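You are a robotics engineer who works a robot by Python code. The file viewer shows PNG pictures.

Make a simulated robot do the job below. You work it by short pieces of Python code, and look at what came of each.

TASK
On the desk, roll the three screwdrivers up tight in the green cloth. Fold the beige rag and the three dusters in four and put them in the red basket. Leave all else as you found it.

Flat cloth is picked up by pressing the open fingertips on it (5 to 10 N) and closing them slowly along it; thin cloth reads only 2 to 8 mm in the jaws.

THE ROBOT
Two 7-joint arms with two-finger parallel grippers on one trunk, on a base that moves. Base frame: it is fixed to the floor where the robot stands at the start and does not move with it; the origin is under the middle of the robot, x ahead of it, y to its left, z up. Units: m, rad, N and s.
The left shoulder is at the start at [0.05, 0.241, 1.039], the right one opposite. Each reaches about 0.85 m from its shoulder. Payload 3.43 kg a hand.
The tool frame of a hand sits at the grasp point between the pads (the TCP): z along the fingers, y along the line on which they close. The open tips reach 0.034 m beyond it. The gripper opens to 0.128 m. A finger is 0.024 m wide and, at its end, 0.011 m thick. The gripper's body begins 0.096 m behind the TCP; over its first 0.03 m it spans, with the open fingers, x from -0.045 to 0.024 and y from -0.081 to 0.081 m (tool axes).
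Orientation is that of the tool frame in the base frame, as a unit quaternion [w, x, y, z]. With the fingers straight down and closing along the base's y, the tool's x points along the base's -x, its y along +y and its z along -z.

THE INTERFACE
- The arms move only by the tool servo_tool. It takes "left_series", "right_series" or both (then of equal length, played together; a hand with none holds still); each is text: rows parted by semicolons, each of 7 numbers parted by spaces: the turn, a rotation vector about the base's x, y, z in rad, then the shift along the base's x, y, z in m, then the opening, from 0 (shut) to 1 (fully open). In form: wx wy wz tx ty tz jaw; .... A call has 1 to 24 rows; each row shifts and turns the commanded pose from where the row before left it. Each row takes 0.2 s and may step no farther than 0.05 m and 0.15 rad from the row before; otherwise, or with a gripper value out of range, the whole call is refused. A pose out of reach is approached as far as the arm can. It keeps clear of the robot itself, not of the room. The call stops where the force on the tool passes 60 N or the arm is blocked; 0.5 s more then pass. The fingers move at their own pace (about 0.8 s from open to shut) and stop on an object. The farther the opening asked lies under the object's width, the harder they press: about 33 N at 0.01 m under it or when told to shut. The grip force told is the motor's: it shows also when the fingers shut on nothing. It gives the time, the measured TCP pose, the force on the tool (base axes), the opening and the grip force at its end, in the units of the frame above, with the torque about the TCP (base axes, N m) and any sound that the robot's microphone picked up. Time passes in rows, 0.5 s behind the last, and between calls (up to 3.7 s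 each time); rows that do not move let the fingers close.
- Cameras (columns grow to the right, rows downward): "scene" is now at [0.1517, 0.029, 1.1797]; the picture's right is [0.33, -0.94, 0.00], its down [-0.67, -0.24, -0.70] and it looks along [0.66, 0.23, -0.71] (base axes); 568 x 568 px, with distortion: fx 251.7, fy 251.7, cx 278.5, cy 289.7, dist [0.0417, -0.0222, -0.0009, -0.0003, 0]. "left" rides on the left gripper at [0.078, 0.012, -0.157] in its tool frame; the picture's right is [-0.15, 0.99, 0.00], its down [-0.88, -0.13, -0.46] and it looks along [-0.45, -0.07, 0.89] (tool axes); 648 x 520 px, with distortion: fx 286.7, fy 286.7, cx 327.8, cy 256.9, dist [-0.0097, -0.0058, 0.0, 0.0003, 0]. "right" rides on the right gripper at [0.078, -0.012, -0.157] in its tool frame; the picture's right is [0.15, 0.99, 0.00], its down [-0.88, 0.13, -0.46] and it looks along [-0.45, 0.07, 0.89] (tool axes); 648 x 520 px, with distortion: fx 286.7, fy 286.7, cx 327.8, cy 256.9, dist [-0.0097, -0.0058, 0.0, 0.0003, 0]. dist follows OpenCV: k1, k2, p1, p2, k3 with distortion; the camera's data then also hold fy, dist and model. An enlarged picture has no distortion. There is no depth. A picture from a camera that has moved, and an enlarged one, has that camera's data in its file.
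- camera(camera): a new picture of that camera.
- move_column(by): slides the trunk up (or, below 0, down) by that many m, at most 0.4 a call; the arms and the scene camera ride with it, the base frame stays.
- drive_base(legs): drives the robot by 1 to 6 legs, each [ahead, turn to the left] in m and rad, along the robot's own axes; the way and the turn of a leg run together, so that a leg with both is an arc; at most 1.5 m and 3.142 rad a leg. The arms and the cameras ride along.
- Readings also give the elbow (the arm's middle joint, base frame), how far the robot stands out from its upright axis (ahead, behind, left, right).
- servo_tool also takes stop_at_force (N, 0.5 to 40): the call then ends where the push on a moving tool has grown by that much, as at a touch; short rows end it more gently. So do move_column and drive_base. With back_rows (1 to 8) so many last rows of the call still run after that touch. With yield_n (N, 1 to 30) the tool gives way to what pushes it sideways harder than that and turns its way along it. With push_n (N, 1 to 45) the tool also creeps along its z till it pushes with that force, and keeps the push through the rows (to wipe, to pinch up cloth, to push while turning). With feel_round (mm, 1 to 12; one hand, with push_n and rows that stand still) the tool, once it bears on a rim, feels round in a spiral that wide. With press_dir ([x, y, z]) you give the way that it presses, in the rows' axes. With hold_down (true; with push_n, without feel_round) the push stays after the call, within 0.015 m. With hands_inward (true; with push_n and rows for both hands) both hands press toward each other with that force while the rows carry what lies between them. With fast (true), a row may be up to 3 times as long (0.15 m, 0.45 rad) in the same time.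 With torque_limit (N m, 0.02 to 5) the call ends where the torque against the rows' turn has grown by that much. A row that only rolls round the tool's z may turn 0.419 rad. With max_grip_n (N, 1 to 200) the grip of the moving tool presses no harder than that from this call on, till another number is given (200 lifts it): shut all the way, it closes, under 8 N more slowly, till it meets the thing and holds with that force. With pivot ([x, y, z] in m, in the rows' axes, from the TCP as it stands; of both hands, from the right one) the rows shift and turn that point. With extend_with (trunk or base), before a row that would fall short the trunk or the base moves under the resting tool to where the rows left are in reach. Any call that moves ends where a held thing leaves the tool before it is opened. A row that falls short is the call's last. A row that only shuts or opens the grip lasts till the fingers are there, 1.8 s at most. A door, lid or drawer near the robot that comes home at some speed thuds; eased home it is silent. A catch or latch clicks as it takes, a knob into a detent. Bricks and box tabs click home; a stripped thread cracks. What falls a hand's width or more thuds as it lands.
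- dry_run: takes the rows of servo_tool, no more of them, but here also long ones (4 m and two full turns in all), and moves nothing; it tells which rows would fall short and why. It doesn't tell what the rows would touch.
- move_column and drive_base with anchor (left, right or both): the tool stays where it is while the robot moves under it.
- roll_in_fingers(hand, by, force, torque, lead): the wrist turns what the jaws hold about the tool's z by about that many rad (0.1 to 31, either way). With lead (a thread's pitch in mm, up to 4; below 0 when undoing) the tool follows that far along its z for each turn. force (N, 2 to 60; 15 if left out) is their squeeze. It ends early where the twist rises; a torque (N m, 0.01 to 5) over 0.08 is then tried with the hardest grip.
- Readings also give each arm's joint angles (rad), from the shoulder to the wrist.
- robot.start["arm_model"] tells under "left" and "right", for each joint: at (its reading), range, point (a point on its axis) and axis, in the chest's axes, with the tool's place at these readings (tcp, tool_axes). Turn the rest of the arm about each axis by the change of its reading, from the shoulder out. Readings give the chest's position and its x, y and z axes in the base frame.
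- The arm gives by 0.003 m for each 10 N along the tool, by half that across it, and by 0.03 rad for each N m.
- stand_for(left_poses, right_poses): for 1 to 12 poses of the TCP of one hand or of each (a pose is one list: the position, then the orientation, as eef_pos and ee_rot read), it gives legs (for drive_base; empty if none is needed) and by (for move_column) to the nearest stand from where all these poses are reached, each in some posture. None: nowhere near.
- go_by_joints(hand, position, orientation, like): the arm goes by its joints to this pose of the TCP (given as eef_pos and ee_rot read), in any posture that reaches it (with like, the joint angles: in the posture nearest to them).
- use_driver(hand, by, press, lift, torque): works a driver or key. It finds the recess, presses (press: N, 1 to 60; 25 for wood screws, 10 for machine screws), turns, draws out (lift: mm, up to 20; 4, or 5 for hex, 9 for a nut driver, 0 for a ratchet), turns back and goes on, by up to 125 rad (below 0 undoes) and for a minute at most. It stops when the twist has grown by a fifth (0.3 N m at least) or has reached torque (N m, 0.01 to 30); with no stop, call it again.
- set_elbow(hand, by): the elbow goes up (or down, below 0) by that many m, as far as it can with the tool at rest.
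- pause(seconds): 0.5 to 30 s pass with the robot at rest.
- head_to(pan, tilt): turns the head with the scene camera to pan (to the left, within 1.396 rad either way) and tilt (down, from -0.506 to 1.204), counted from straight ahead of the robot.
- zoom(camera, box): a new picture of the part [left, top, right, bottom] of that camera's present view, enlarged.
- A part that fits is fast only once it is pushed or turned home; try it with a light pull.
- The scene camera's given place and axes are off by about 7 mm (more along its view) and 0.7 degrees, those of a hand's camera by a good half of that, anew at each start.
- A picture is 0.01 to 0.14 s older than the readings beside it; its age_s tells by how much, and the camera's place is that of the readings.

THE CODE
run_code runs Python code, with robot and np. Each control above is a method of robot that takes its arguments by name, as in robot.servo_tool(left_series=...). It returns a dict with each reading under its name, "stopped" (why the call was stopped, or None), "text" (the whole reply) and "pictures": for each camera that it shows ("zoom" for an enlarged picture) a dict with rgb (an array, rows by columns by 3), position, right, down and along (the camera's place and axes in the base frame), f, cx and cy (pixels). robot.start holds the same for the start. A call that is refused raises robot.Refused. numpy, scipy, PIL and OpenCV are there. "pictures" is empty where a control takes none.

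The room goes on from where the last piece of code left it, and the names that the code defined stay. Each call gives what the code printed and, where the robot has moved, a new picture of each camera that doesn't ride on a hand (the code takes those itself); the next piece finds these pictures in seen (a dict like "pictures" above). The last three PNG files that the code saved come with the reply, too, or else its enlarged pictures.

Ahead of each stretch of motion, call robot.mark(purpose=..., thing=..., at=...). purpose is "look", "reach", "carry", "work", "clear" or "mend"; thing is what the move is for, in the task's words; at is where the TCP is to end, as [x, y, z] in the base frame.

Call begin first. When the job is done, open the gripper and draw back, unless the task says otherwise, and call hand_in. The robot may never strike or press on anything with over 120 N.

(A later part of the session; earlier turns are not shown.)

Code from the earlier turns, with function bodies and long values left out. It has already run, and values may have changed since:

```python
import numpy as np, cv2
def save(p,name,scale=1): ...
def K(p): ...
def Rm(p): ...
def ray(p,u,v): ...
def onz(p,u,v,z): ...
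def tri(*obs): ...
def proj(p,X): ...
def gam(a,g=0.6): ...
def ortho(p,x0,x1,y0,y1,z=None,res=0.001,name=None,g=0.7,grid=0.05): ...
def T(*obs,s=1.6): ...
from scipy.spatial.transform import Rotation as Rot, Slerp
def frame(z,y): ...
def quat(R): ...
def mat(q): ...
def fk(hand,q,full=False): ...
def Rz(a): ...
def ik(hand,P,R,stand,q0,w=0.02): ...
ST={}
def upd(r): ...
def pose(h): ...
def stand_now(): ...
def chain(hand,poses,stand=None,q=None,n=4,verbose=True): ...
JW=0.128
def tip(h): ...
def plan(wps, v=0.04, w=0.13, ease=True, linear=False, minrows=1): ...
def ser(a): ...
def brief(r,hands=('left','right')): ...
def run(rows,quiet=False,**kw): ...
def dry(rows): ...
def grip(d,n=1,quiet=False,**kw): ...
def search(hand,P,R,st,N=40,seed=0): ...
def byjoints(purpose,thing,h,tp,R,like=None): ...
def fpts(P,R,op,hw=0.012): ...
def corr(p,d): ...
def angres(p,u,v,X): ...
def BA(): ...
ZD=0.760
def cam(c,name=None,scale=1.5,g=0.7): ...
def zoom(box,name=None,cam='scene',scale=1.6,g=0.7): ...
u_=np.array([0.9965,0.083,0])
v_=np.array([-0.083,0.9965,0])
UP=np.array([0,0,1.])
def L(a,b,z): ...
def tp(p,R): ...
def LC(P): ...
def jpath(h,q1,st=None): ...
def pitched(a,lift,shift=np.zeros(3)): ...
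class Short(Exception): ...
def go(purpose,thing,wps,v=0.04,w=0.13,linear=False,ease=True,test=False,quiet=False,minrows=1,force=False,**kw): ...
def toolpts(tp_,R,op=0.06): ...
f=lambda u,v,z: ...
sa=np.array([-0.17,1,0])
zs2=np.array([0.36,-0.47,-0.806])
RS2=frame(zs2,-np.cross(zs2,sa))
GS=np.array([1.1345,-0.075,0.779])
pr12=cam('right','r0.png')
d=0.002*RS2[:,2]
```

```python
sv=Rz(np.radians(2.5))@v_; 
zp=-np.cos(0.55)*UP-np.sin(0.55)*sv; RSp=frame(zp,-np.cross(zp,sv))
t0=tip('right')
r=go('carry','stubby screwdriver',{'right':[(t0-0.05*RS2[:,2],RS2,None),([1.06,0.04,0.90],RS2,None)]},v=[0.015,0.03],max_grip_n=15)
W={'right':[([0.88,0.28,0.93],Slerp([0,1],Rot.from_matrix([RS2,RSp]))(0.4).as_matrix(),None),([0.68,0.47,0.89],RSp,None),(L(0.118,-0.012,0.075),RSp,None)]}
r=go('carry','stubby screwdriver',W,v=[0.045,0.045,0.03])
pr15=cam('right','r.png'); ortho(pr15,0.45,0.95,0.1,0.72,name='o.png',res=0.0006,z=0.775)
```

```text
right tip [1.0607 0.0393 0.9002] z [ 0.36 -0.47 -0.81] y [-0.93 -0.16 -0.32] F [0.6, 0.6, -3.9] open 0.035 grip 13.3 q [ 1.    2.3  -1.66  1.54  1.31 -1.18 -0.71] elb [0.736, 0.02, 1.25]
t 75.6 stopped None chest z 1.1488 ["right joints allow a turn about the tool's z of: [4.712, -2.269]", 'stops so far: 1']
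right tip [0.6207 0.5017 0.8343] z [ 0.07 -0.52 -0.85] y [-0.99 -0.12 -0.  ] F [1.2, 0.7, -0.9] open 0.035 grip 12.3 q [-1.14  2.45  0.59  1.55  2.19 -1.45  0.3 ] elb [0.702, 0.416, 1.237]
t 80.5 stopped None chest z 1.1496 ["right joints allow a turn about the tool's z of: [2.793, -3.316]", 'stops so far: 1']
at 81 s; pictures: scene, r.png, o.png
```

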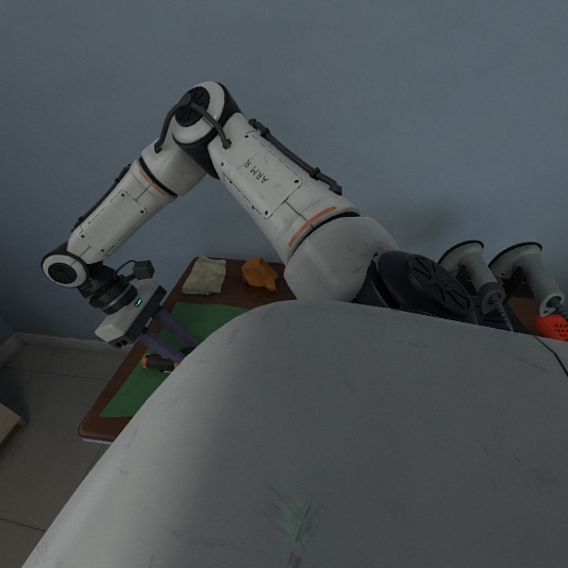

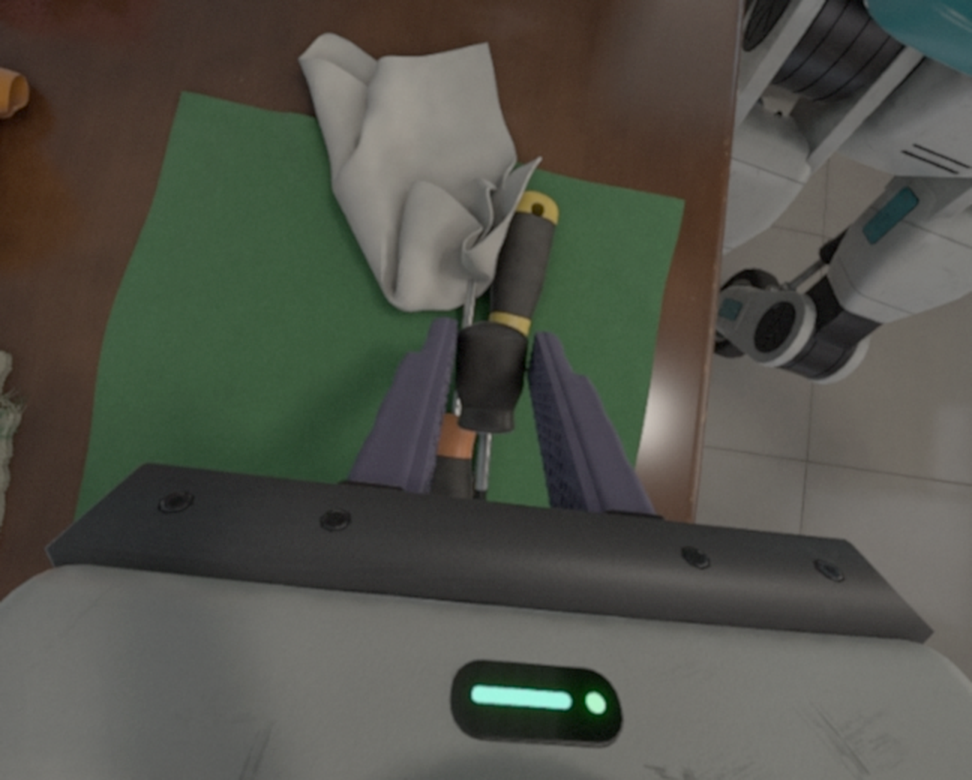

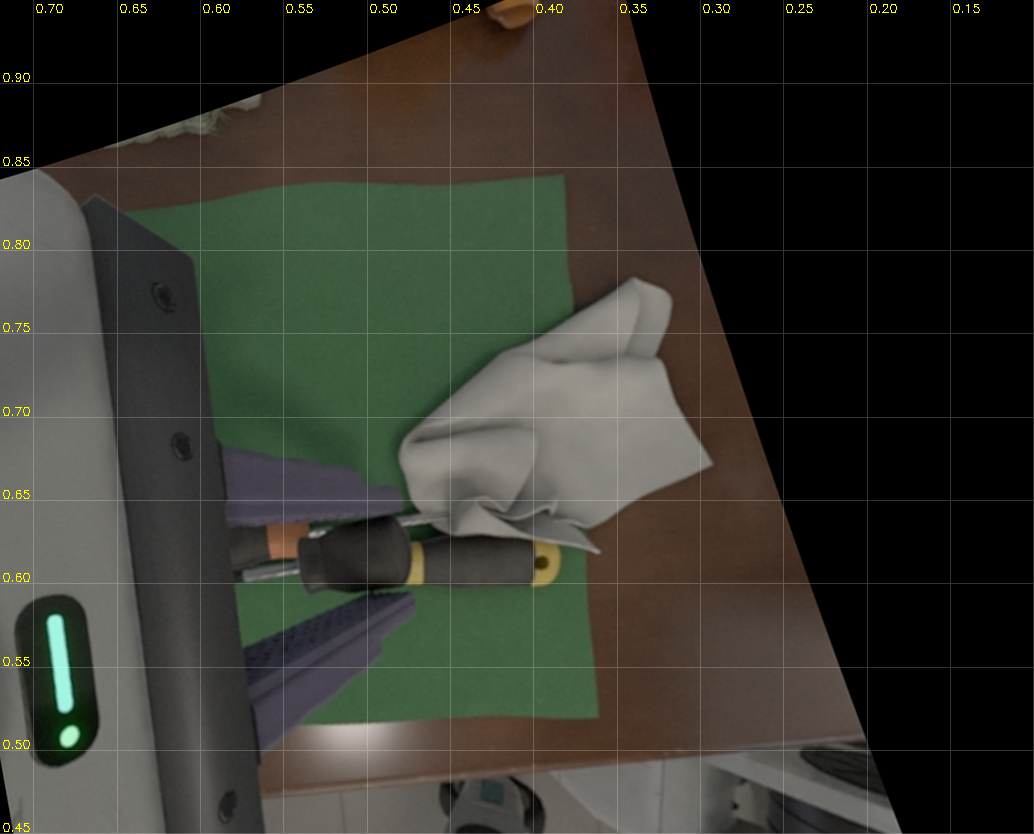

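```python
e1=zoom([190,10,400,230],'z.png',cam='right',g=0.7)
e2=zoom([250,170,400,340],'z2.png',cam='right',g=0.55)
print('orange neck',LC(onz(pr15,457/1.5,412/1.5,0.774)),'shaft',LC(onz(pr15,471/1.5,285/1.5,0.77)),'yellow collar',LC(onz(pr15,510/1.5,322/1.5,0.785)),'hole',LC(onz(pr15,538/1.5,210/1.5,0.793)))
```

```text
orange neck [0.1284 0.0191 0.014 ] shaft [ 0.1333 -0.0615  0.01  ] yellow collar [ 0.1063 -0.0386  0.025 ] hole [ 0.1012 -0.1065  0.033 ]
at 81 s; pictures: z.png, z2.png
```

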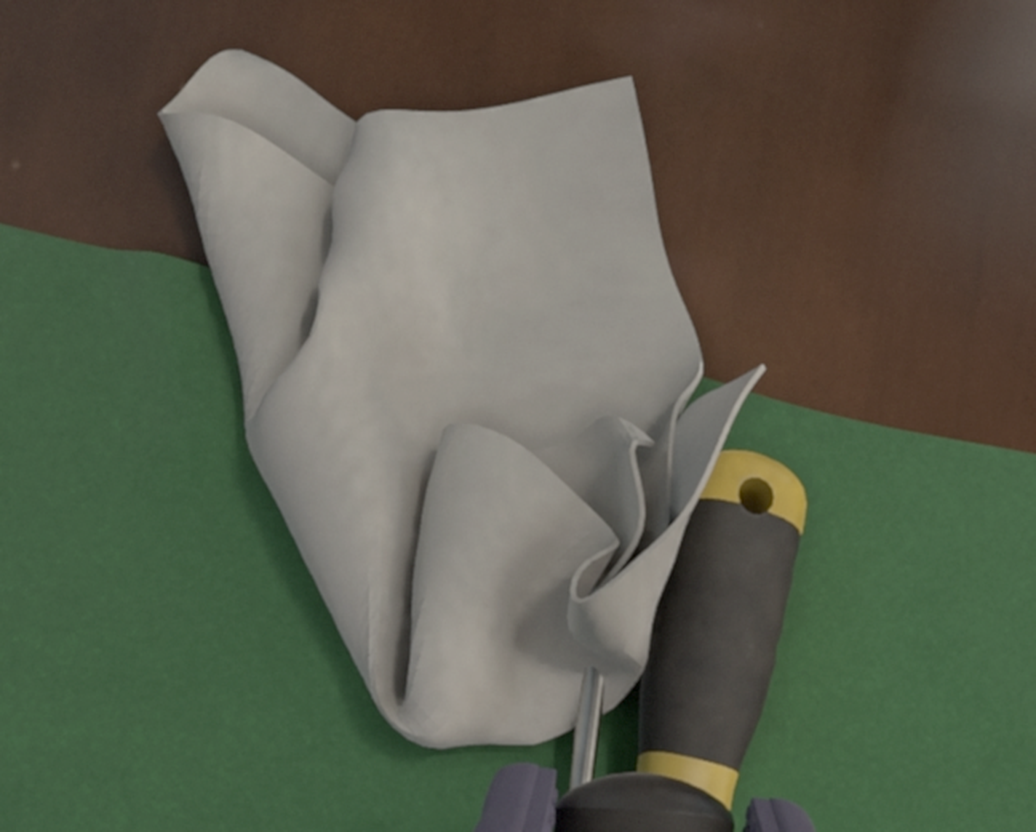

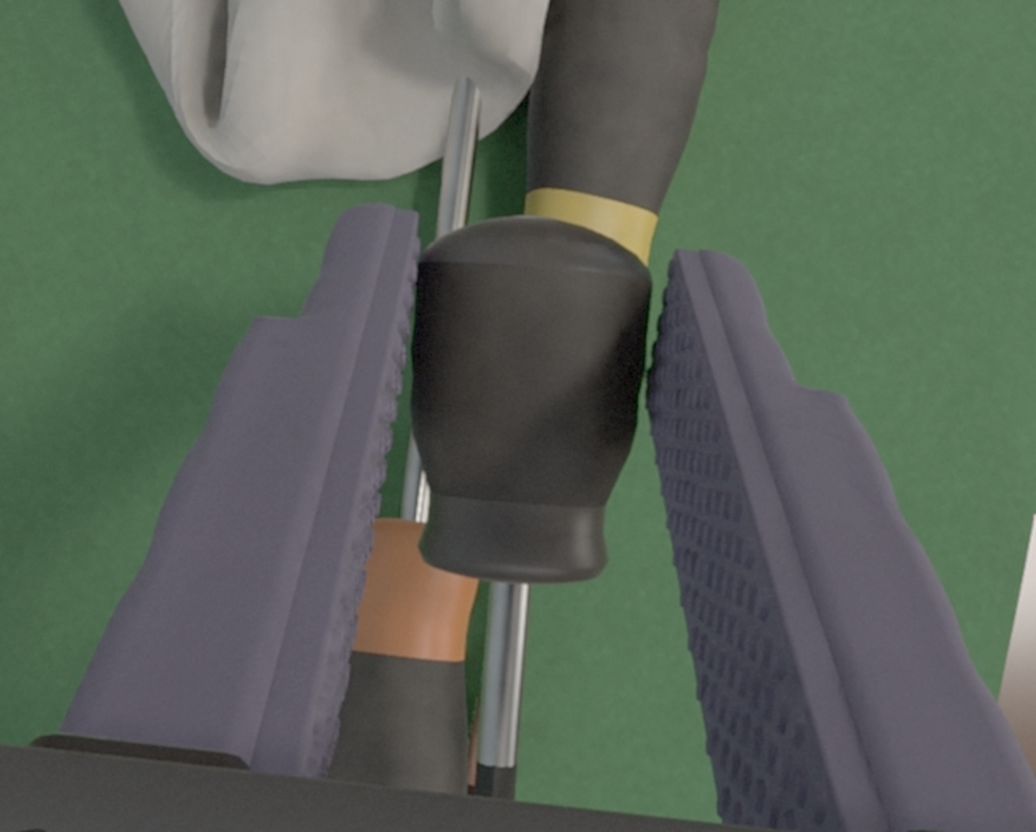

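```python
r=go('carry','stubby screwdriver',{'right':[(L(0.1155,-0.0005,0.05),RSp,None)]},v=0.015,quiet=True)
r=go('carry','stubby screwdriver',{'right':[(L(0.1155,-0.0005,0.032),RSp,None)]},v=0.005,stop_at_force=5)
cam('right','r0.png')
robot.mark(purpose='clear',thing='stubby screwdriver',at=[float(x) for x in L(0.11,0.0,0.2)])
r=grip({'right':0.048},quiet=True)
t0=tip('right')
r=go('clear','stubby screwdriver',{'right':[(t0-0.045*RSp[:,2],RSp,None),(L(0.10,-0.02,0.17),frame(-UP,-u_),None)]},v=[0.02,0.04])
pr16=cam('right','r.png')
```

```text
Traceback (most recent call last):
  File "code49", line 3, in <module>
    r=go('carry','stubby screwdriver',{'right':[(L(0.1155,-0.0005,0.032),RSp,None)]},v=0.005,stop_at_force=5)
  File "code36", line 6, in go
    if 'short' in t and not force: raise Short(t)
                                   ^^^^^^^^^^^^^^
Short: right hand would fall short: row 2, 4 (row 2: joint 1, 2 at its end (1 is at the shoulder); short by 0.005 m and 0.0 rad; another posture of the arm reaches the last pose; with extend_with the robot looks for a place from which the rows are in reach)
at 82 s; pictures: scene
```

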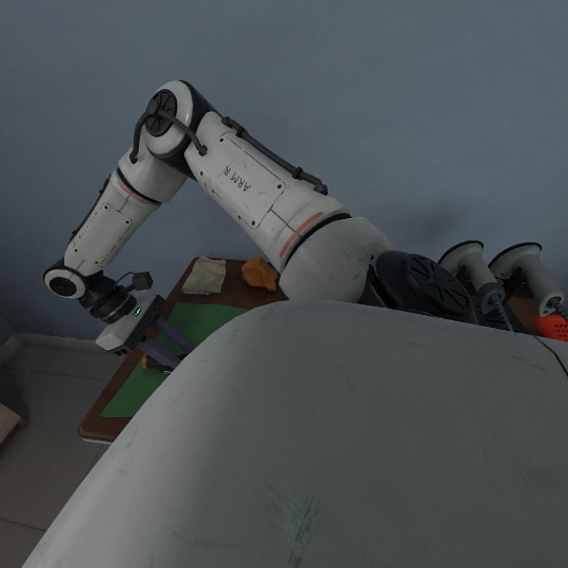

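```python
print(tip('right'),LC(tip('right')),ST['right_joint angles'])
robot.mark(purpose='carry',thing='stubby screwdriver',at=[float(x) for x in pose('right')[0]-[0,0,0.018]])
r=upd(robot.move_column(by=float(ZD+0.033-tip('right')[2]),stop_at_force=5)); brief(r,['right']); print(LC(tip('right')))
cam('right','r0.png')
```

```text
[0.6188 0.5116 0.8112] [ 0.1161 -0.0016  0.0512] [-1.164, 2.562, 0.475, 1.478, 2.293, -1.353, 0.213]
right tip [0.6191 0.5114 0.7935] z [ 0.07 -0.52 -0.85] y [-0.99 -0.13 -0.  ] F [-0.4, 0.9, 0.9] open 0.0348 grip 15.9 q [-1.16  2.56  0.48  1.48  2.29 -1.35  0.21] elb [0.676, 0.437, 1.221]
t 84.0 stopped None chest z 1.1328 ['stops so far: 1']
[ 0.1163 -0.0017  0.0335]
at 84 s; pictures: scene, r0.png
```

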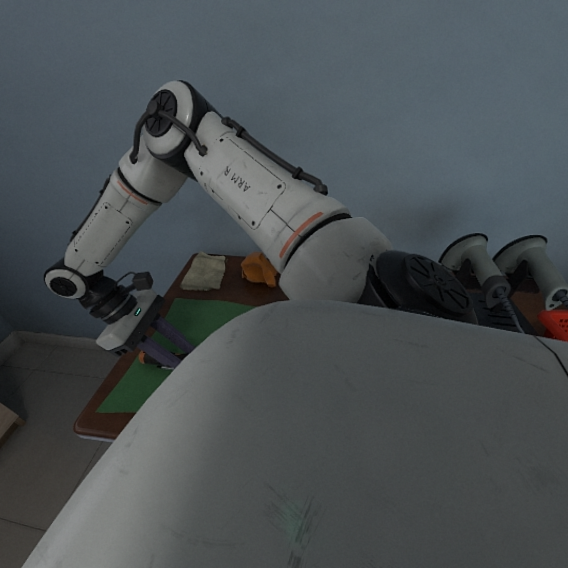

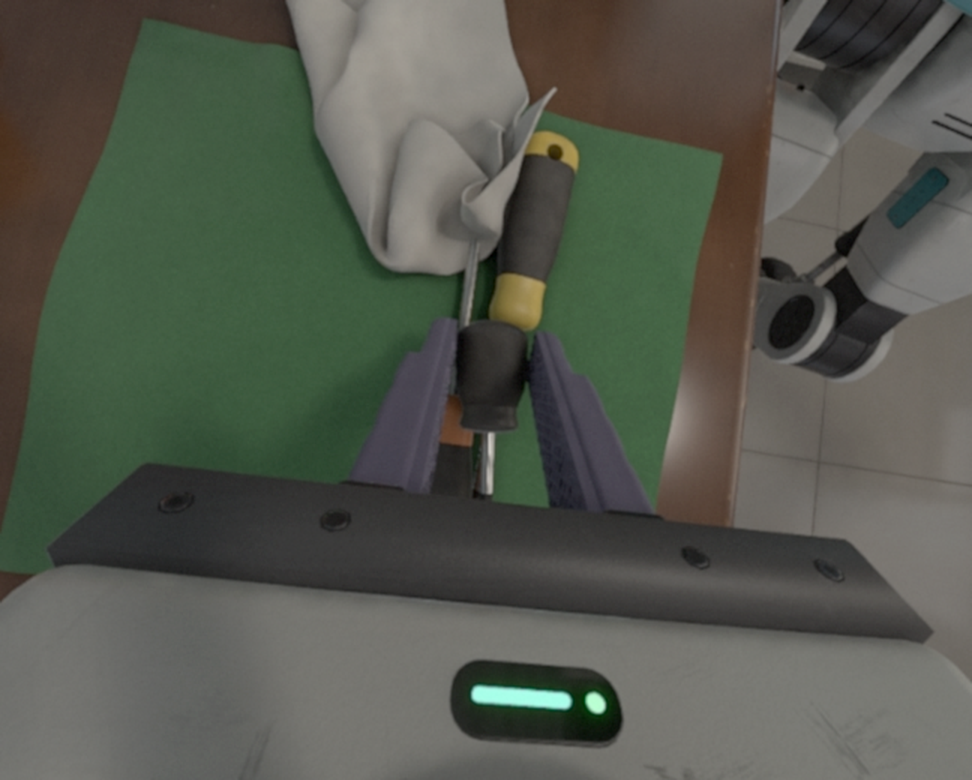

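```python
robot.mark(purpose='clear',thing='stubby screwdriver',at=[0.58,0.48,1.03])
r=grip({'right':0.048},quiet=True)
t0=tip('right')
r=go('clear','stubby screwdriver',{'right':[(t0+[0.003,0.0,0.05],RSp,None),(t0+[0.01,-0.03,0.17],frame([0.03,-0.2,-1],-u_),None)]},v=[0.02,0.04])
pr16=cam('right','r.png')
hs=stand_now(); Rc=Rz(hs[2]); tgt=np.array([hs[0],hs[1],0])+Rc@np.array([0.38,-0.22,0])+[0,0,1.0]; Rt=Rc@frame(-UP,[-1,0,0])
q,e,er,pts=ik('right',*tp(tgt,Rt),hs,np.array([2.0,0.8,-1.67,1.8,2.0,-1.7,-0.4])); q,e,er,pts=ik('right',*tp(tgt,Rt),hs,q); print(tgt,q,e,er); jpath('right',q)
```

```text
right tip [0.6288 0.4811 0.9629] z [ 0.02 -0.19 -0.98] y [-1.   -0.09 -0.01] F [0.3, 1.4, -1.4] open 0.0479 grip 0.1 q [-0.41  2.16  0.44  1.97  2.14 -1.52  0.44] elb [0.758, 0.271, 1.288]
t 86.7 stopped None chest z 1.1314 ["right joints allow a turn about the tool's z of: [2.793, -3.491]", 'stops so far: 1']
[0.4959 0.5276 1.    ] [ 2.0362  0.9252 -1.6521  2.0191  1.9503 -1.7107 -0.4614] 9.752041337627754e-10 7.08129420798853e-09
[0.63 0.48 0.96] [0.62 0.53 1.23] [0.76 0.27 1.29]
[0.66 0.47 0.97] [0.68 0.5  1.24] [0.78 0.22 1.26]
[0.67 0.46 0.96] [0.72 0.48 1.22] [0.8  0.19 1.22]
[0.64 0.46 0.95] [0.73 0.47 1.2 ] [0.81 0.18 1.17]
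[0.6  0.48 0.94] [0.72 0.49 1.19] [0.81 0.21 1.13]
[0.56 0.5  0.95] [0.67 0.51 1.19] [0.81 0.25 1.11]
[0.52 0.51 0.96] [0.62 0.53 1.21] [0.79 0.3  1.12]
[0.49 0.52 0.98] [0.55 0.54 1.24] [0.77 0.34 1.16]
[0.5  0.53 1.  ] [0.5  0.53 1.27] [0.74 0.37 1.22]
at 87 s; pictures: scene, r.png
```

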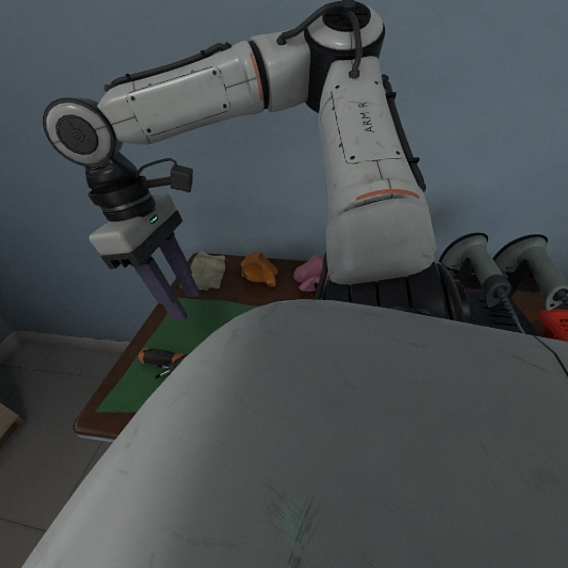

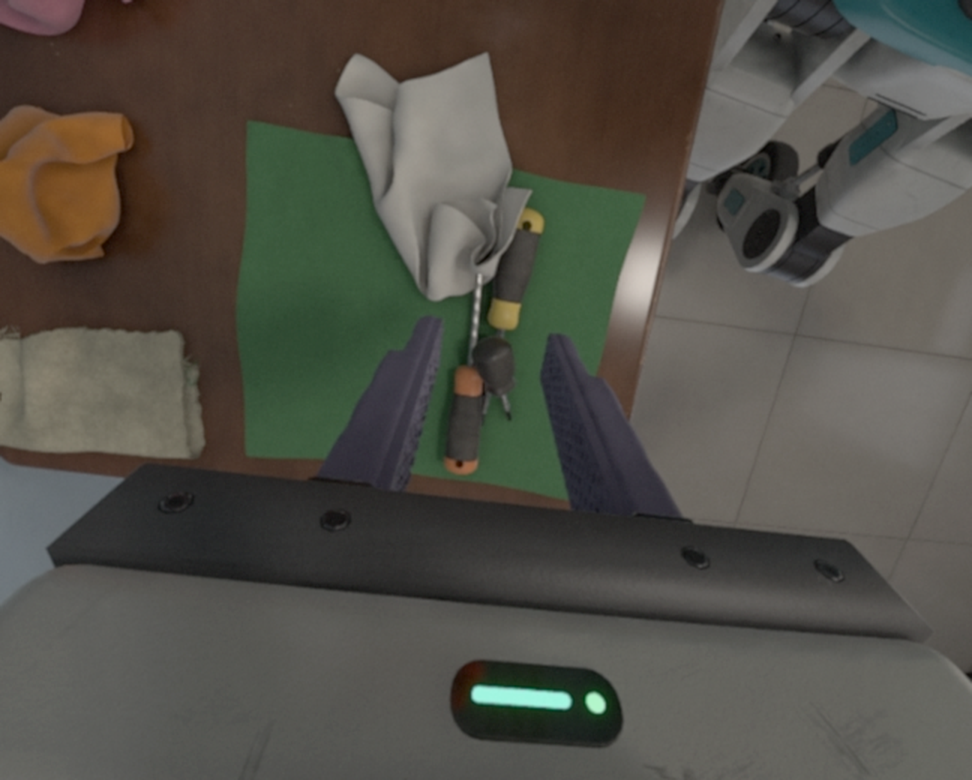

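```python
r=byjoints('clear','stubby screwdriver','right',tgt,Rt,q)
robot.mark(purpose='reach',thing='green cloth',at=[0.6,0.25,1.03])
r=upd(robot.drive_base(legs=[[-0.12,-0.7],[0,0.97],[0.31,0],[0.128,-1.71]])); brief(r); print(ST['robot x, y, heading'],ST['stands out'])
r=upd(robot.head_to(pan=-0.1,tilt=0.85))
```

```text
right tip [0.496  0.5276 0.9998] z [-0.  0. -1.] y [-0.05 -1.    0.  ] F [0.6, 0.8, -1.5] open 0.0479 grip 0.0 q [ 2.02  0.92 -1.64  2.02  1.95 -1.71 -0.46] elb [0.745, 0.367, 1.22]
t 91.8 stopped None chest z 1.1318 ['stops so far: 1']
left tip [0.3351 0.8832 0.9614] z [ 0.  0. -1.] y [0.8 0.6 0. ] F [-1.0, 1.0, -0.8] open 0.05 grip 0.0 q [ 2.05  1.19 -1.78  2.09  1.84 -1.69 -0.58] elb [0.049, 0.967, 1.191]
right tip [0.6167 0.4479 0.9998] z [-0.  0. -1.] y [-0.85 -0.53  0.  ] F [0.4, -0.1, -1.4] open 0.0479 grip 0.2 q [ 2.02  0.92 -1.64  2.02  1.95 -1.72 -0.46] elb [0.627, 0.151, 1.219]
t 107.8 stopped stopped in leg 4: the robot was blocked (base on something outside, ahead, 0.23 m up); the commanded pose is now the measured one chest z 1.1318 ['stops so far: 2', 'stopped in leg 4: the robot was blocked (base on something outside, ahead, 0.23 m up); the commanded pose is now the measured one']
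[0.179, 0.4359, 0.552] [0.45, 0.28, 0.59, 0.54]
at 110 s; pictures: scene
```

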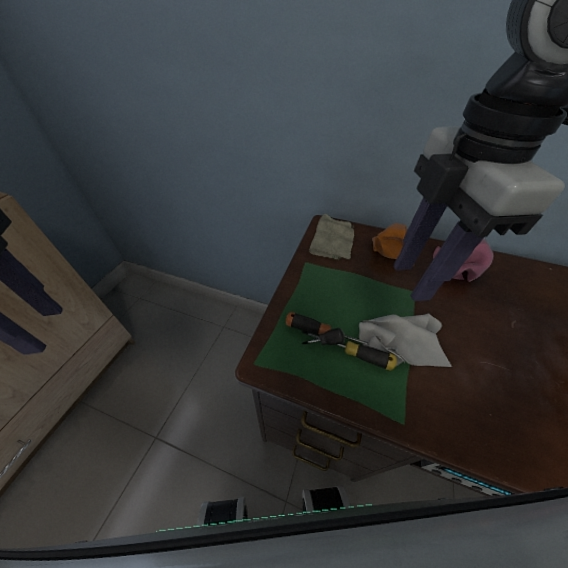

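```python
robot.mark(purpose='reach',thing='green cloth',at=[0.6,0.26,1.03])
r=upd(robot.drive_base(legs=[[-0.004,-0.44]])); brief(r); print(ST['robot x, y, heading'],ST['stands out'])
ps3=cam('scene'); f1=zoom([150,200,400,450],'z.png')
ortho(f1,0.45,0.95,0.2,0.72,name='o.png',res=0.0006)
```

```text
left tip [0.5074 0.7717 0.9613] z [ 0.  0. -1.] y [0.98 0.2  0.  ] F [0.3, 0.4, 0.3] open 0.05 grip 0.0 q [ 2.05  1.19 -1.78  2.1   1.84 -1.69 -0.58] elb [0.285, 0.9691, 1.19]
right tip [0.5767 0.2581 1.0002] z [-0.  0. -1.] y [-0.99 -0.12 -0.  ] F [1.1, -0.6, -1.2] open 0.0479 grip 0.1 q [ 2.02  0.92 -1.64  2.02  1.95 -1.72 -0.46] elb [0.46, -0.015, 1.219]
t 111.4 stopped None chest z 1.1318 ['stops so far: 2']
[0.1726, 0.4321, 0.116] [0.44, 0.28, 0.59, 0.54]
at 111 s; pictures: scene, z.png, o.png
```

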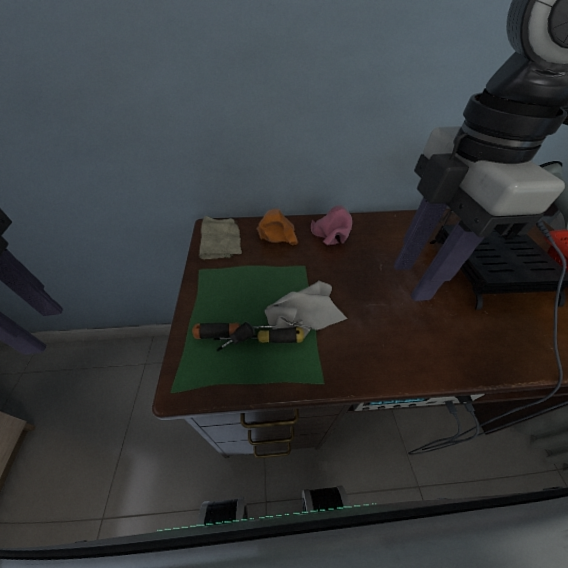

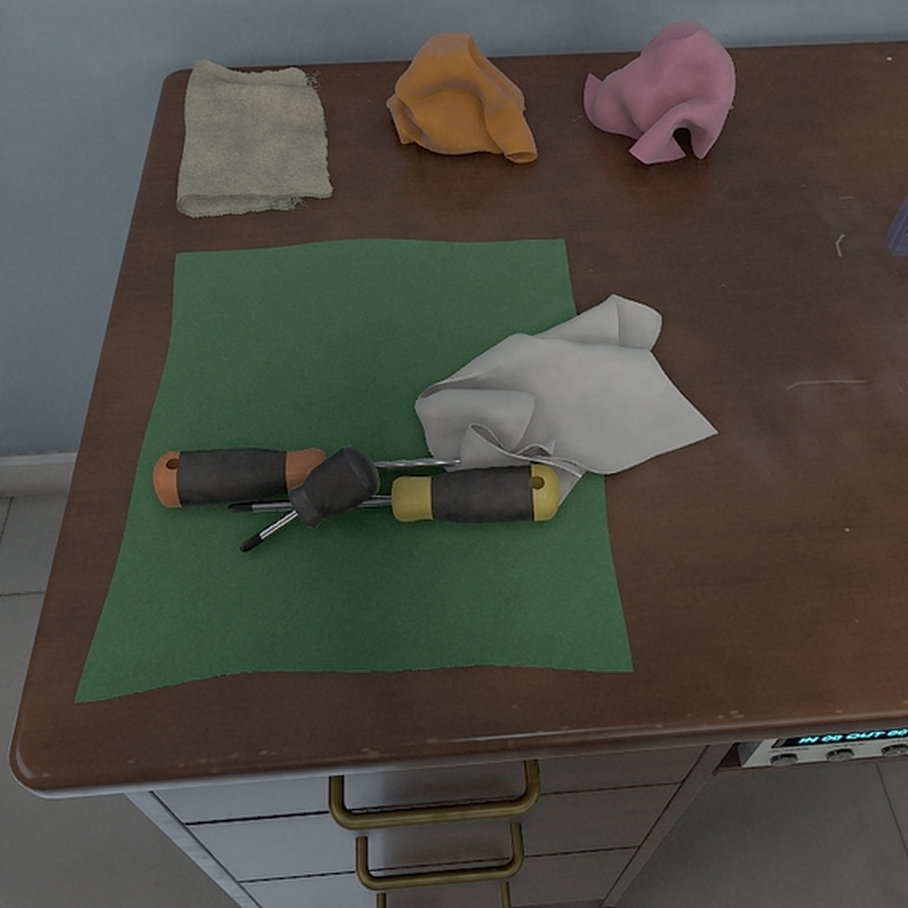

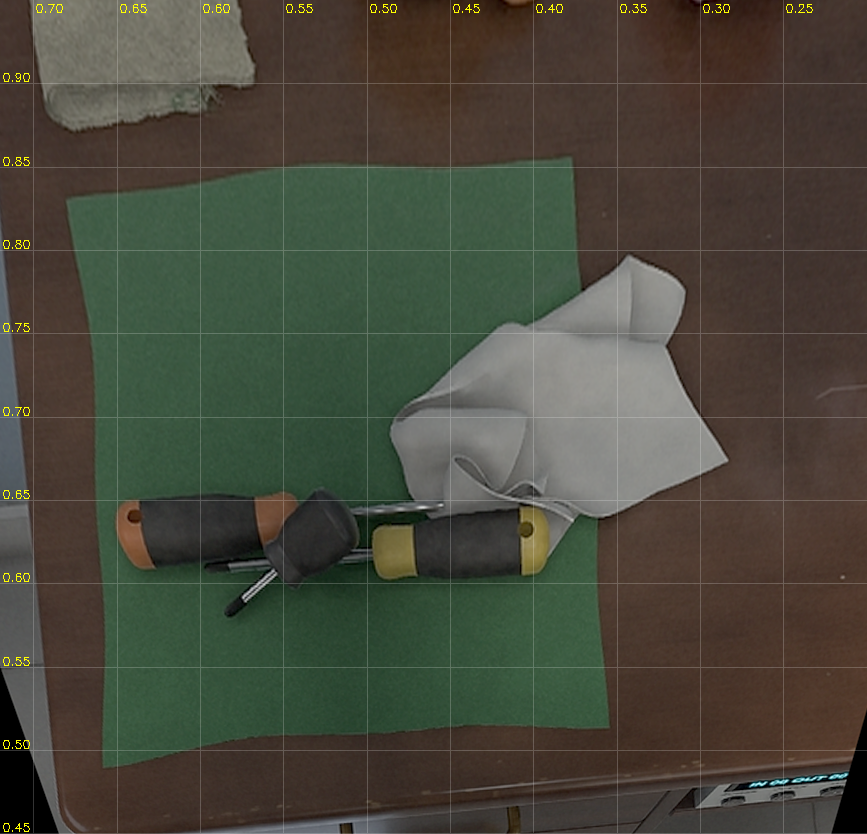

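```python
g=lambda u,v,z: onz(f1,u/1.6,v/1.6,z)
print('orange',g(190,478,0.779),g(300,470,0.776),'butt',g(153,480,0.779),'corner',g(718,433,0.762),g(650,350,0.764),g(608,474,0.763))
print('yellow',g(229,508,0.765),g(393,498,0.775),g(558,492,0.779),'stubby',g(241,549,0.767),g(297,513,0.783),g(362,465,0.795))
RLo=frame(-UP,Rz(np.radians(2))@u_)
GL=g(190,478,0.779); GL[2]=0.772
wc=g(718,433,0.762); dg=np.array([0.33,0.94,0]); GW=wc+0.033*dg; GW[2]=ZD+0.006
RW=frame(-UP,[-0.94,0.33,0])
W={'left':[(GL+[-0.01,0.01,0.07],RLo,0.055),(GL+[0,0,0.035],RLo,0.055)],'right':[(GW+[-0.01,0,0.07],RW,0.03),(GW+[0,0,0.03],RW,0.03)]}
r=go('reach','orange screwdriver and white duster',W,v=[0.04,0.02])
cam('left','l.png'); pr17=cam('right','r.png')
```

```text
orange [0.6188 0.6192 0.779 ] [0.628  0.5532 0.776 ] butt [0.6168 0.6415 0.779 ] corner [0.6718 0.2839 0.762 ] [0.7399 0.3219 0.764 ] [0.638  0.3594 0.763 ]
yellow [0.6065 0.5955 0.765 ] [0.6103 0.494  0.775 ] [0.6147 0.3935 0.779 ] stubby [0.5782 0.5826 0.767 ] [0.5942 0.5493 0.783 ] [0.6209 0.5123 0.795 ]
left tip [0.619  0.6187 0.807 ] z [ 0.  0. -1.] y [0.99 0.12 0.  ] F [-0.8, 1.8, 1.9] open 0.0539 grip 0.0 q [ 1.67  0.56 -1.88  1.72  1.62 -1.31 -0.43] elb [0.45, 0.855, 1.153]
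right tip [0.6828 0.3146 0.7954] z [-0. -0. -1.] y [-0.95  0.32  0.  ] F [-0.4, -0.1, 0.7] open 0.0299 grip 0.1 q [ 1.63  0.61 -1.86  1.6   1.61 -1.32 -0.15] elb [0.533, 0.067, 1.141]
t 113.6 stopped None chest z 1.1317 ["left joints allow a turn about the tool's z of: [2.443, -3.665]", "right joints allow a turn about the tool's z of: [3.142, -2.793]", 'stops so far: 2']
at 114 s; pictures: scene, l.png, r.png
```

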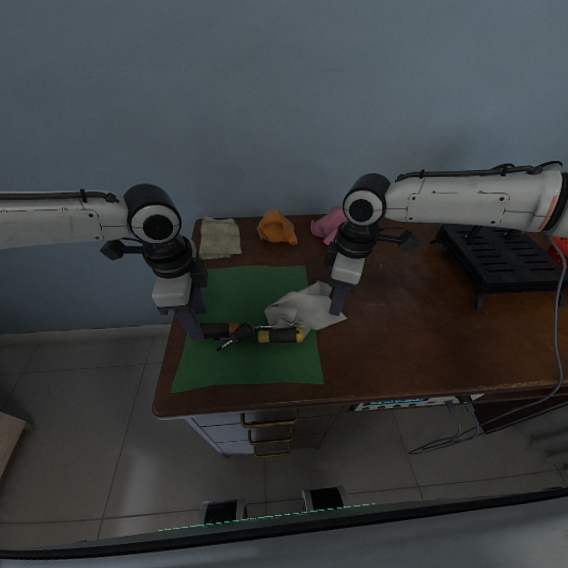

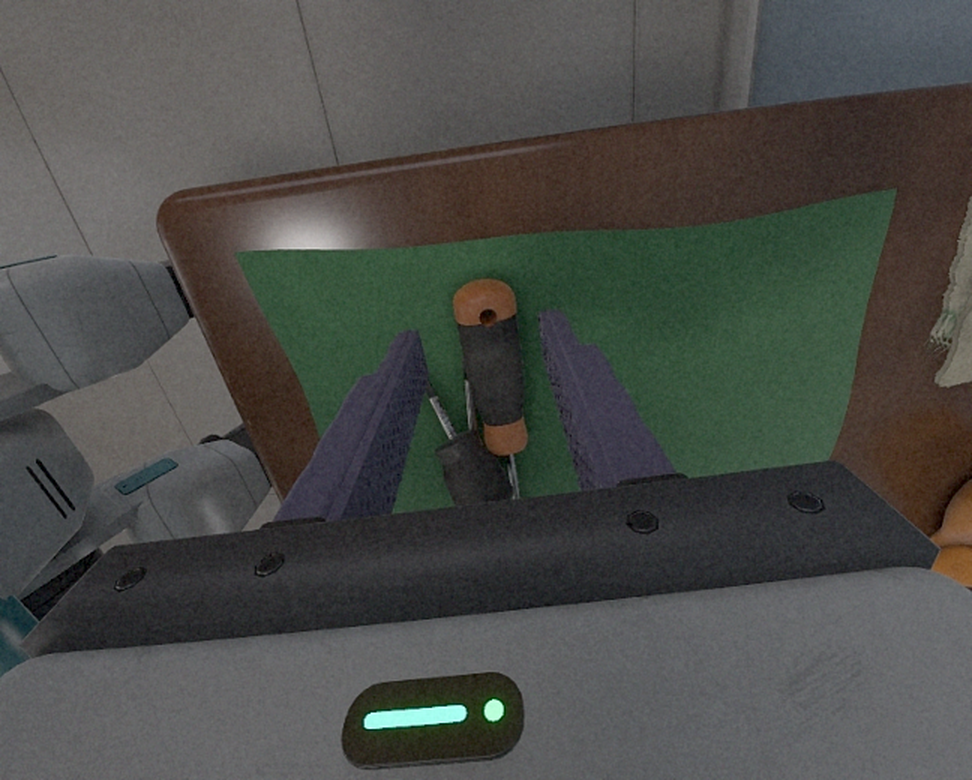

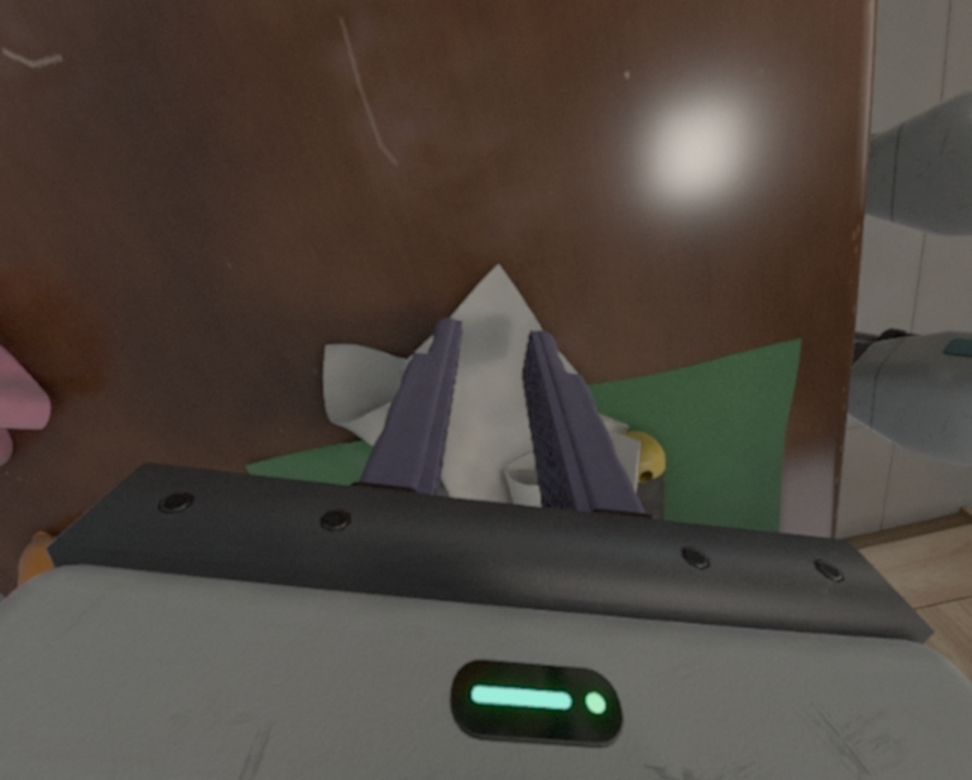

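```python
GL2=GL+[0.0005,0.002,0]
r=go('reach','orange screwdriver and white duster',{'left':[(GL2,RLo,0.055)],'right':[(GW+[0,0,-0.001],RW,0.03)]},v=0.012)
r=grip({'left':0.0},max_grip_n=20)
def pinch(hands,op,thing,push=7,n=6,wait=3,gmax=30,quiet=False):
    h0=hands[0]; robot.mark(purpose='work',thing=thing,at=[float(x) for x in pose(h0)[0]])
    js=[op/JW]*wait+list(np.linspace(op/JW,0,n+1)[1:])+[0,0]
    return run({h:np.array([[0,0,0,0,0,0,j] for j in js]) for h in hands},quiet,push_n=push,max_grip_n=gmax)
r=pinch(['right'],0.03,'white duster')
cam('right','r.png')
```

```text
left tip [0.6191 0.6215 0.7724] z [-0.01 -0.01 -1.  ] y [ 0.99  0.11 -0.01] F [0.0, 1.4, -0.9] open 0.0539 grip 0.1 q [ 1.62  0.55 -1.92  1.68  1.59 -1.24 -0.45] elb [0.453, 0.853, 1.138]
right tip [0.6829 0.3147 0.7651] z [ 0.01  0.01 -1.  ] y [-0.94  0.33 -0.  ] F [1.2, -0.9, 0.8] open 0.0299 grip 0.1 q [ 1.57  0.61 -1.88  1.59  1.56 -1.26 -0.13] elb [0.533, 0.068, 1.126]
t 115.0 stopped None chest z 1.1314 ["left joints allow a turn about the tool's z of: [2.443, -3.316]", "right joints allow a turn about the tool's z of: [3.142, -2.793]", 'stops so far: 2']
left tip [0.6192 0.6215 0.7728] z [-0.01 -0.01 -1.  ] y [ 0.99  0.11 -0.01] F [-0.2, 2.1, 1.2] open 0.0315 grip 19.6 q [ 1.62  0.55 -1.92  1.68  1.59 -1.24 -0.45] elb [0.453, 0.853, 1.138]
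t 116.6 stopped None chest z 1.1314 ["left joints allow a turn about the tool's z of: [2.443, -3.316]", 'stops so far: 2']
right tip [0.6833 0.3155 0.7618] z [ 0.01  0.01 -1.  ] y [-0.94  0.34 -0.01] F [-0.4, -0.3, 7.5] open 0.0022 grip 32.6 q [ 1.56  0.61 -1.87  1.58  1.55 -1.25 -0.13] elb [0.533, 0.068, 1.122]
t 129.9 stopped None chest z 1.1314 ["right joints allow a turn about the tool's z of: [3.142, -2.793]", 'stops so far: 2']
at 130 s; pictures: scene, r.png
```

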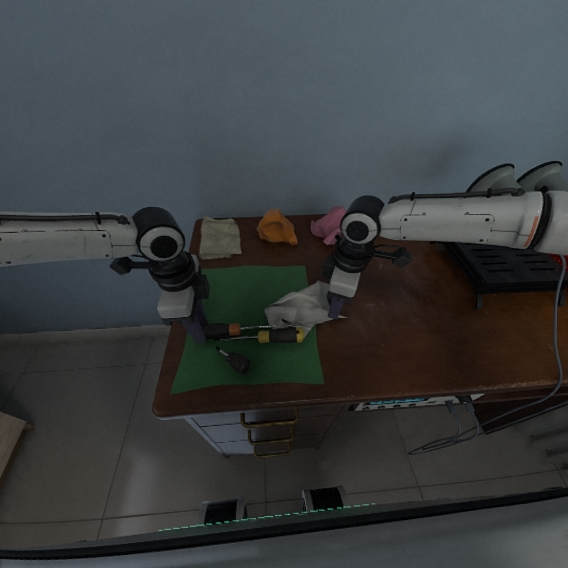

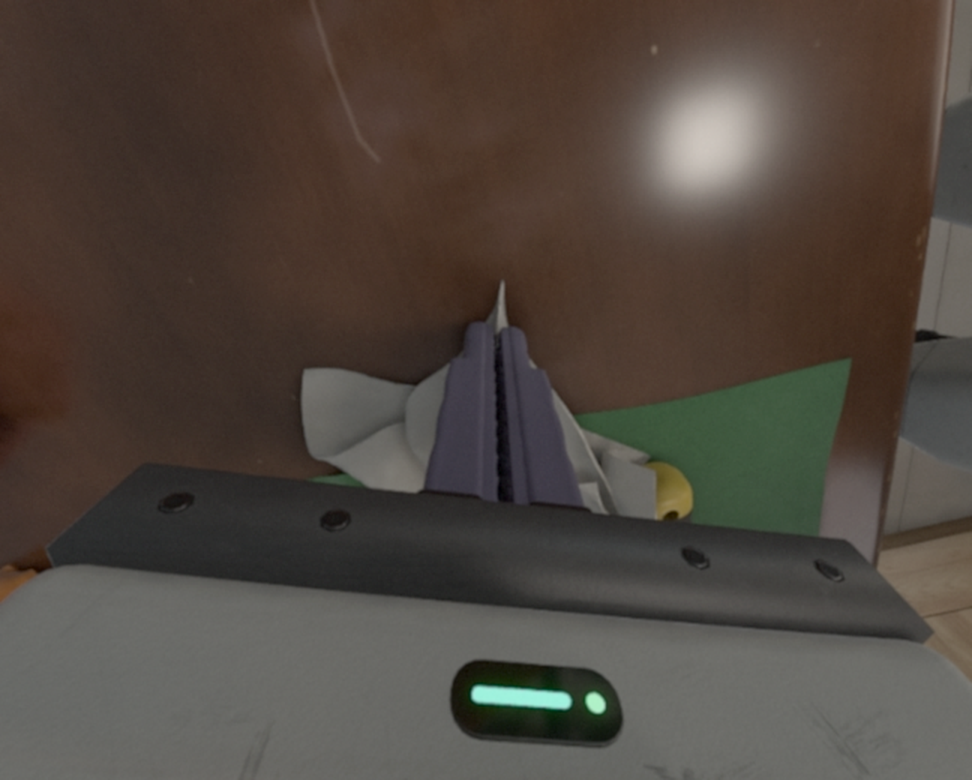

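```python
t0=tip('right'); bd=np.array([0.05,-1,0])
r=go('mend','white duster',{'right':[(t0+[0,-0.005,0.012],None,None),(t0+0.09*bd+[0,0,0.02],None,None)]},v=0.01,stop_at_force=10)
zoom([170,250,420,400],'z.png')
```

```text
right tip [0.6824 0.2908 0.7765] z [ 0.    0.02 -1.  ] y [-0.94  0.33  0.  ] F [0.3, 1.7, -1.2] open 0.0022 grip 33.0 q [ 1.58  0.69 -1.85  1.63  1.57 -1.28 -0.18] elb [0.521, 0.045, 1.127]
t 132.3 stopped stopped in row 7 (right hand): the force on the tool changed by as much as was asked; the commanded pose now lies on the row's line, as far along as the tool got chest z 1.1314 ["right joints allow a turn about the tool's z of: [3.142, -2.793]", 'stops so far: 2', "stopped in row 7 (right hand): the force on the tool changed by as much as was asked; the commanded pose now lies on the row's line, as far along as the tool got"]
at 132 s; pictures: scene, z.png
```

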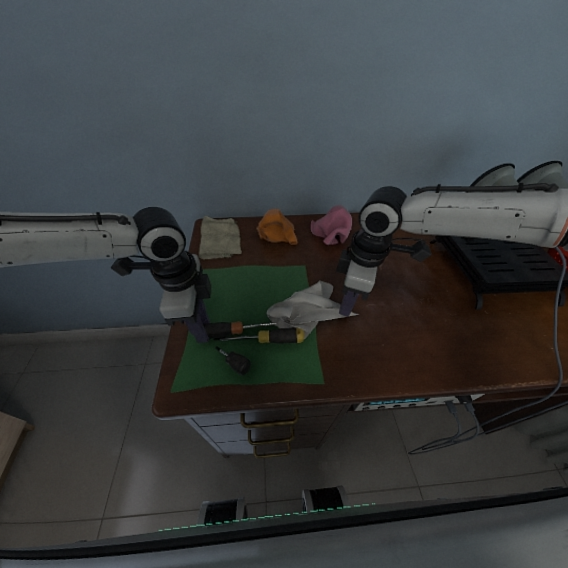

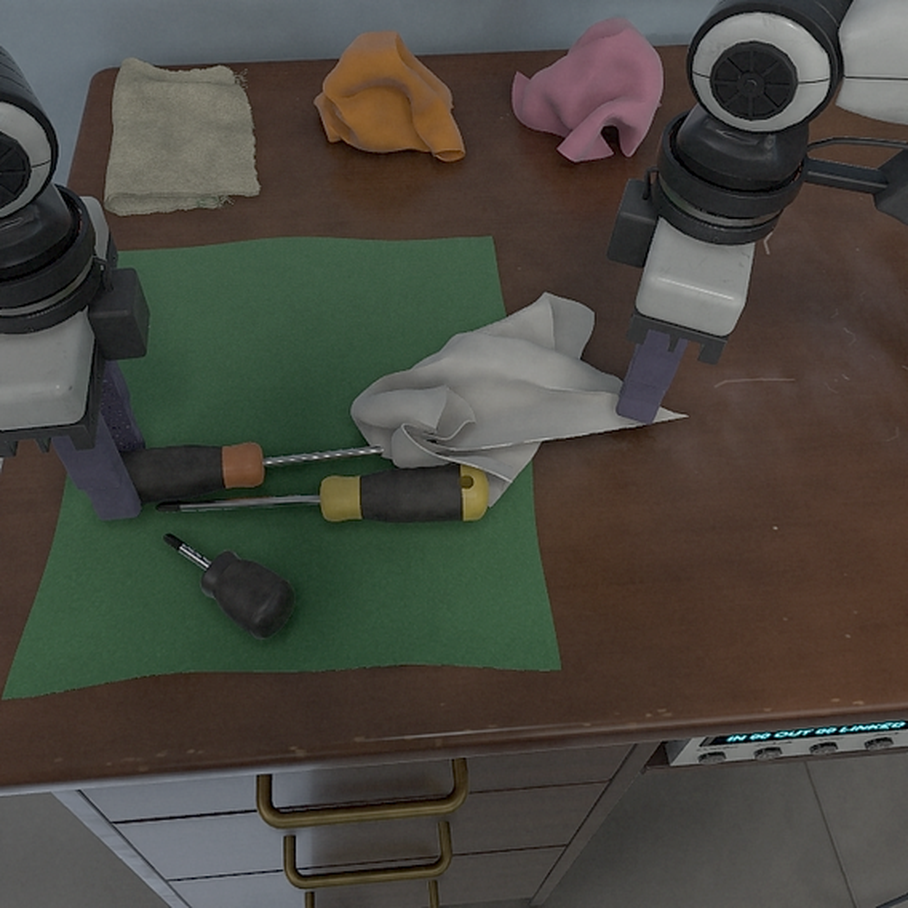

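```python
t0=tip('right'); bd=np.array([0.1,-1,0])
r=go('mend','white duster',{'right':[(t0+0.07*bd+[0,0,0.005],None,None)]},v=0.01,stop_at_force=12)
zoom([170,250,420,400],'z.png')
```

```text
right tip [0.6833 0.283  0.7774] z [-0.    0.02 -1.  ] y [-0.94  0.33  0.01] F [-0.9, 3.4, -0.9] open 0.0022 grip 32.8 q [ 1.57  0.71 -1.84  1.63  1.57 -1.29 -0.21] elb [0.518, 0.04, 1.126]
t 133.9 stopped stopped in row 3 (right hand): the force on the tool changed by as much as was asked; the commanded pose now lies on the row's line, as far along as the tool got chest z 1.1314 ["right joints allow a turn about the tool's z of: [3.142, -2.793]", 'stops so far: 2', "stopped in row 3 (right hand): the force on the tool changed by as much as was asked; the commanded pose now lies on the row's line, as far along as the tool got"]
at 134 s; pictures: scene, z.png
```

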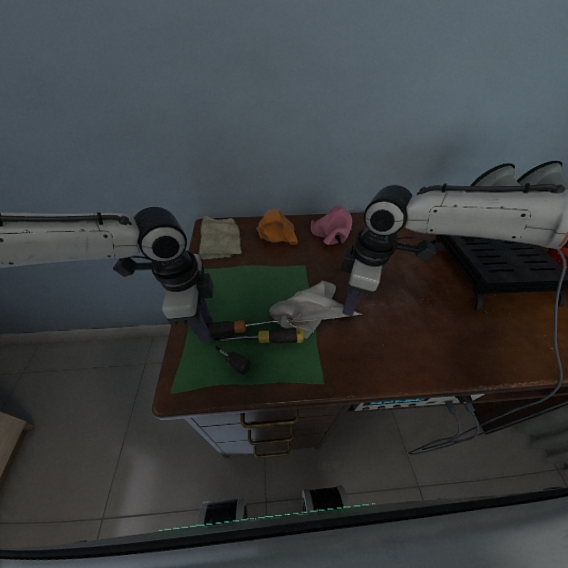

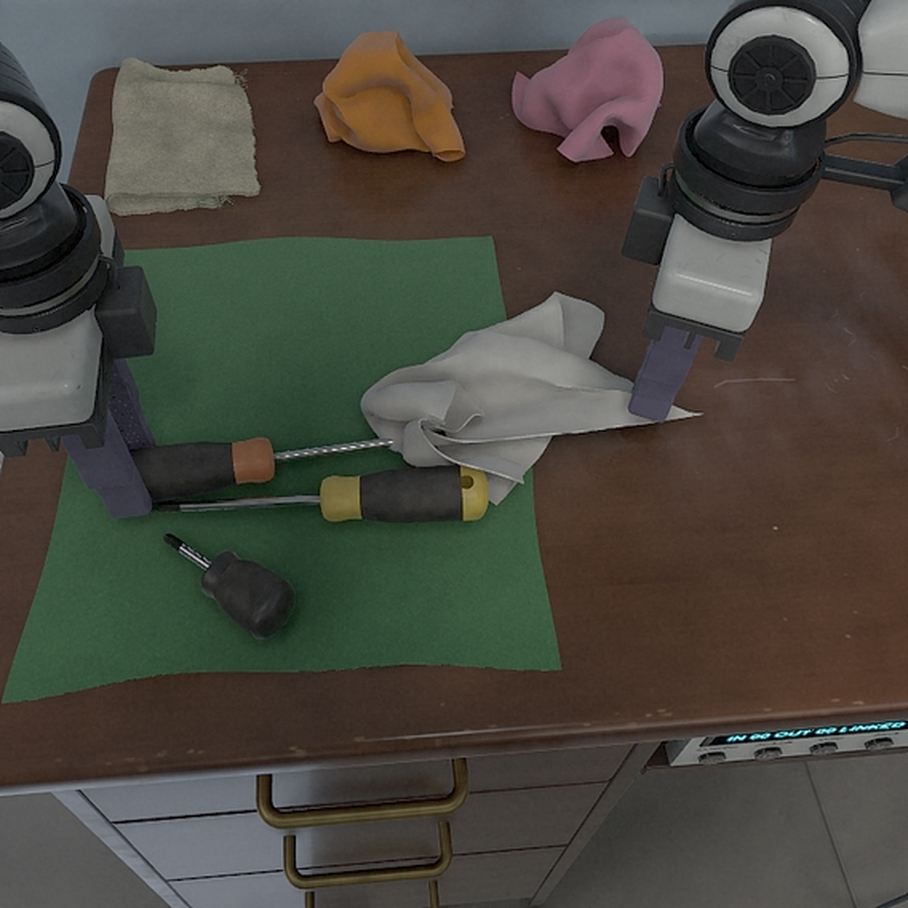

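```python
print(ST['left_ft_force'],ST['left_ft_torque'],tip('left'),ST['right_ft_force'])
h1=zoom([255,295,315,345],'z.png',g=0.8)
cam('left','l.png'); cam('right','r.png')
```

```text
[0.9, -2.2, 0.0] [-0.44, -0.11, 0.07] [0.6219 0.6098 0.7729] [-0.9, 3.4, -0.9]
at 134 s; pictures: z.png, l.png, r.png
```

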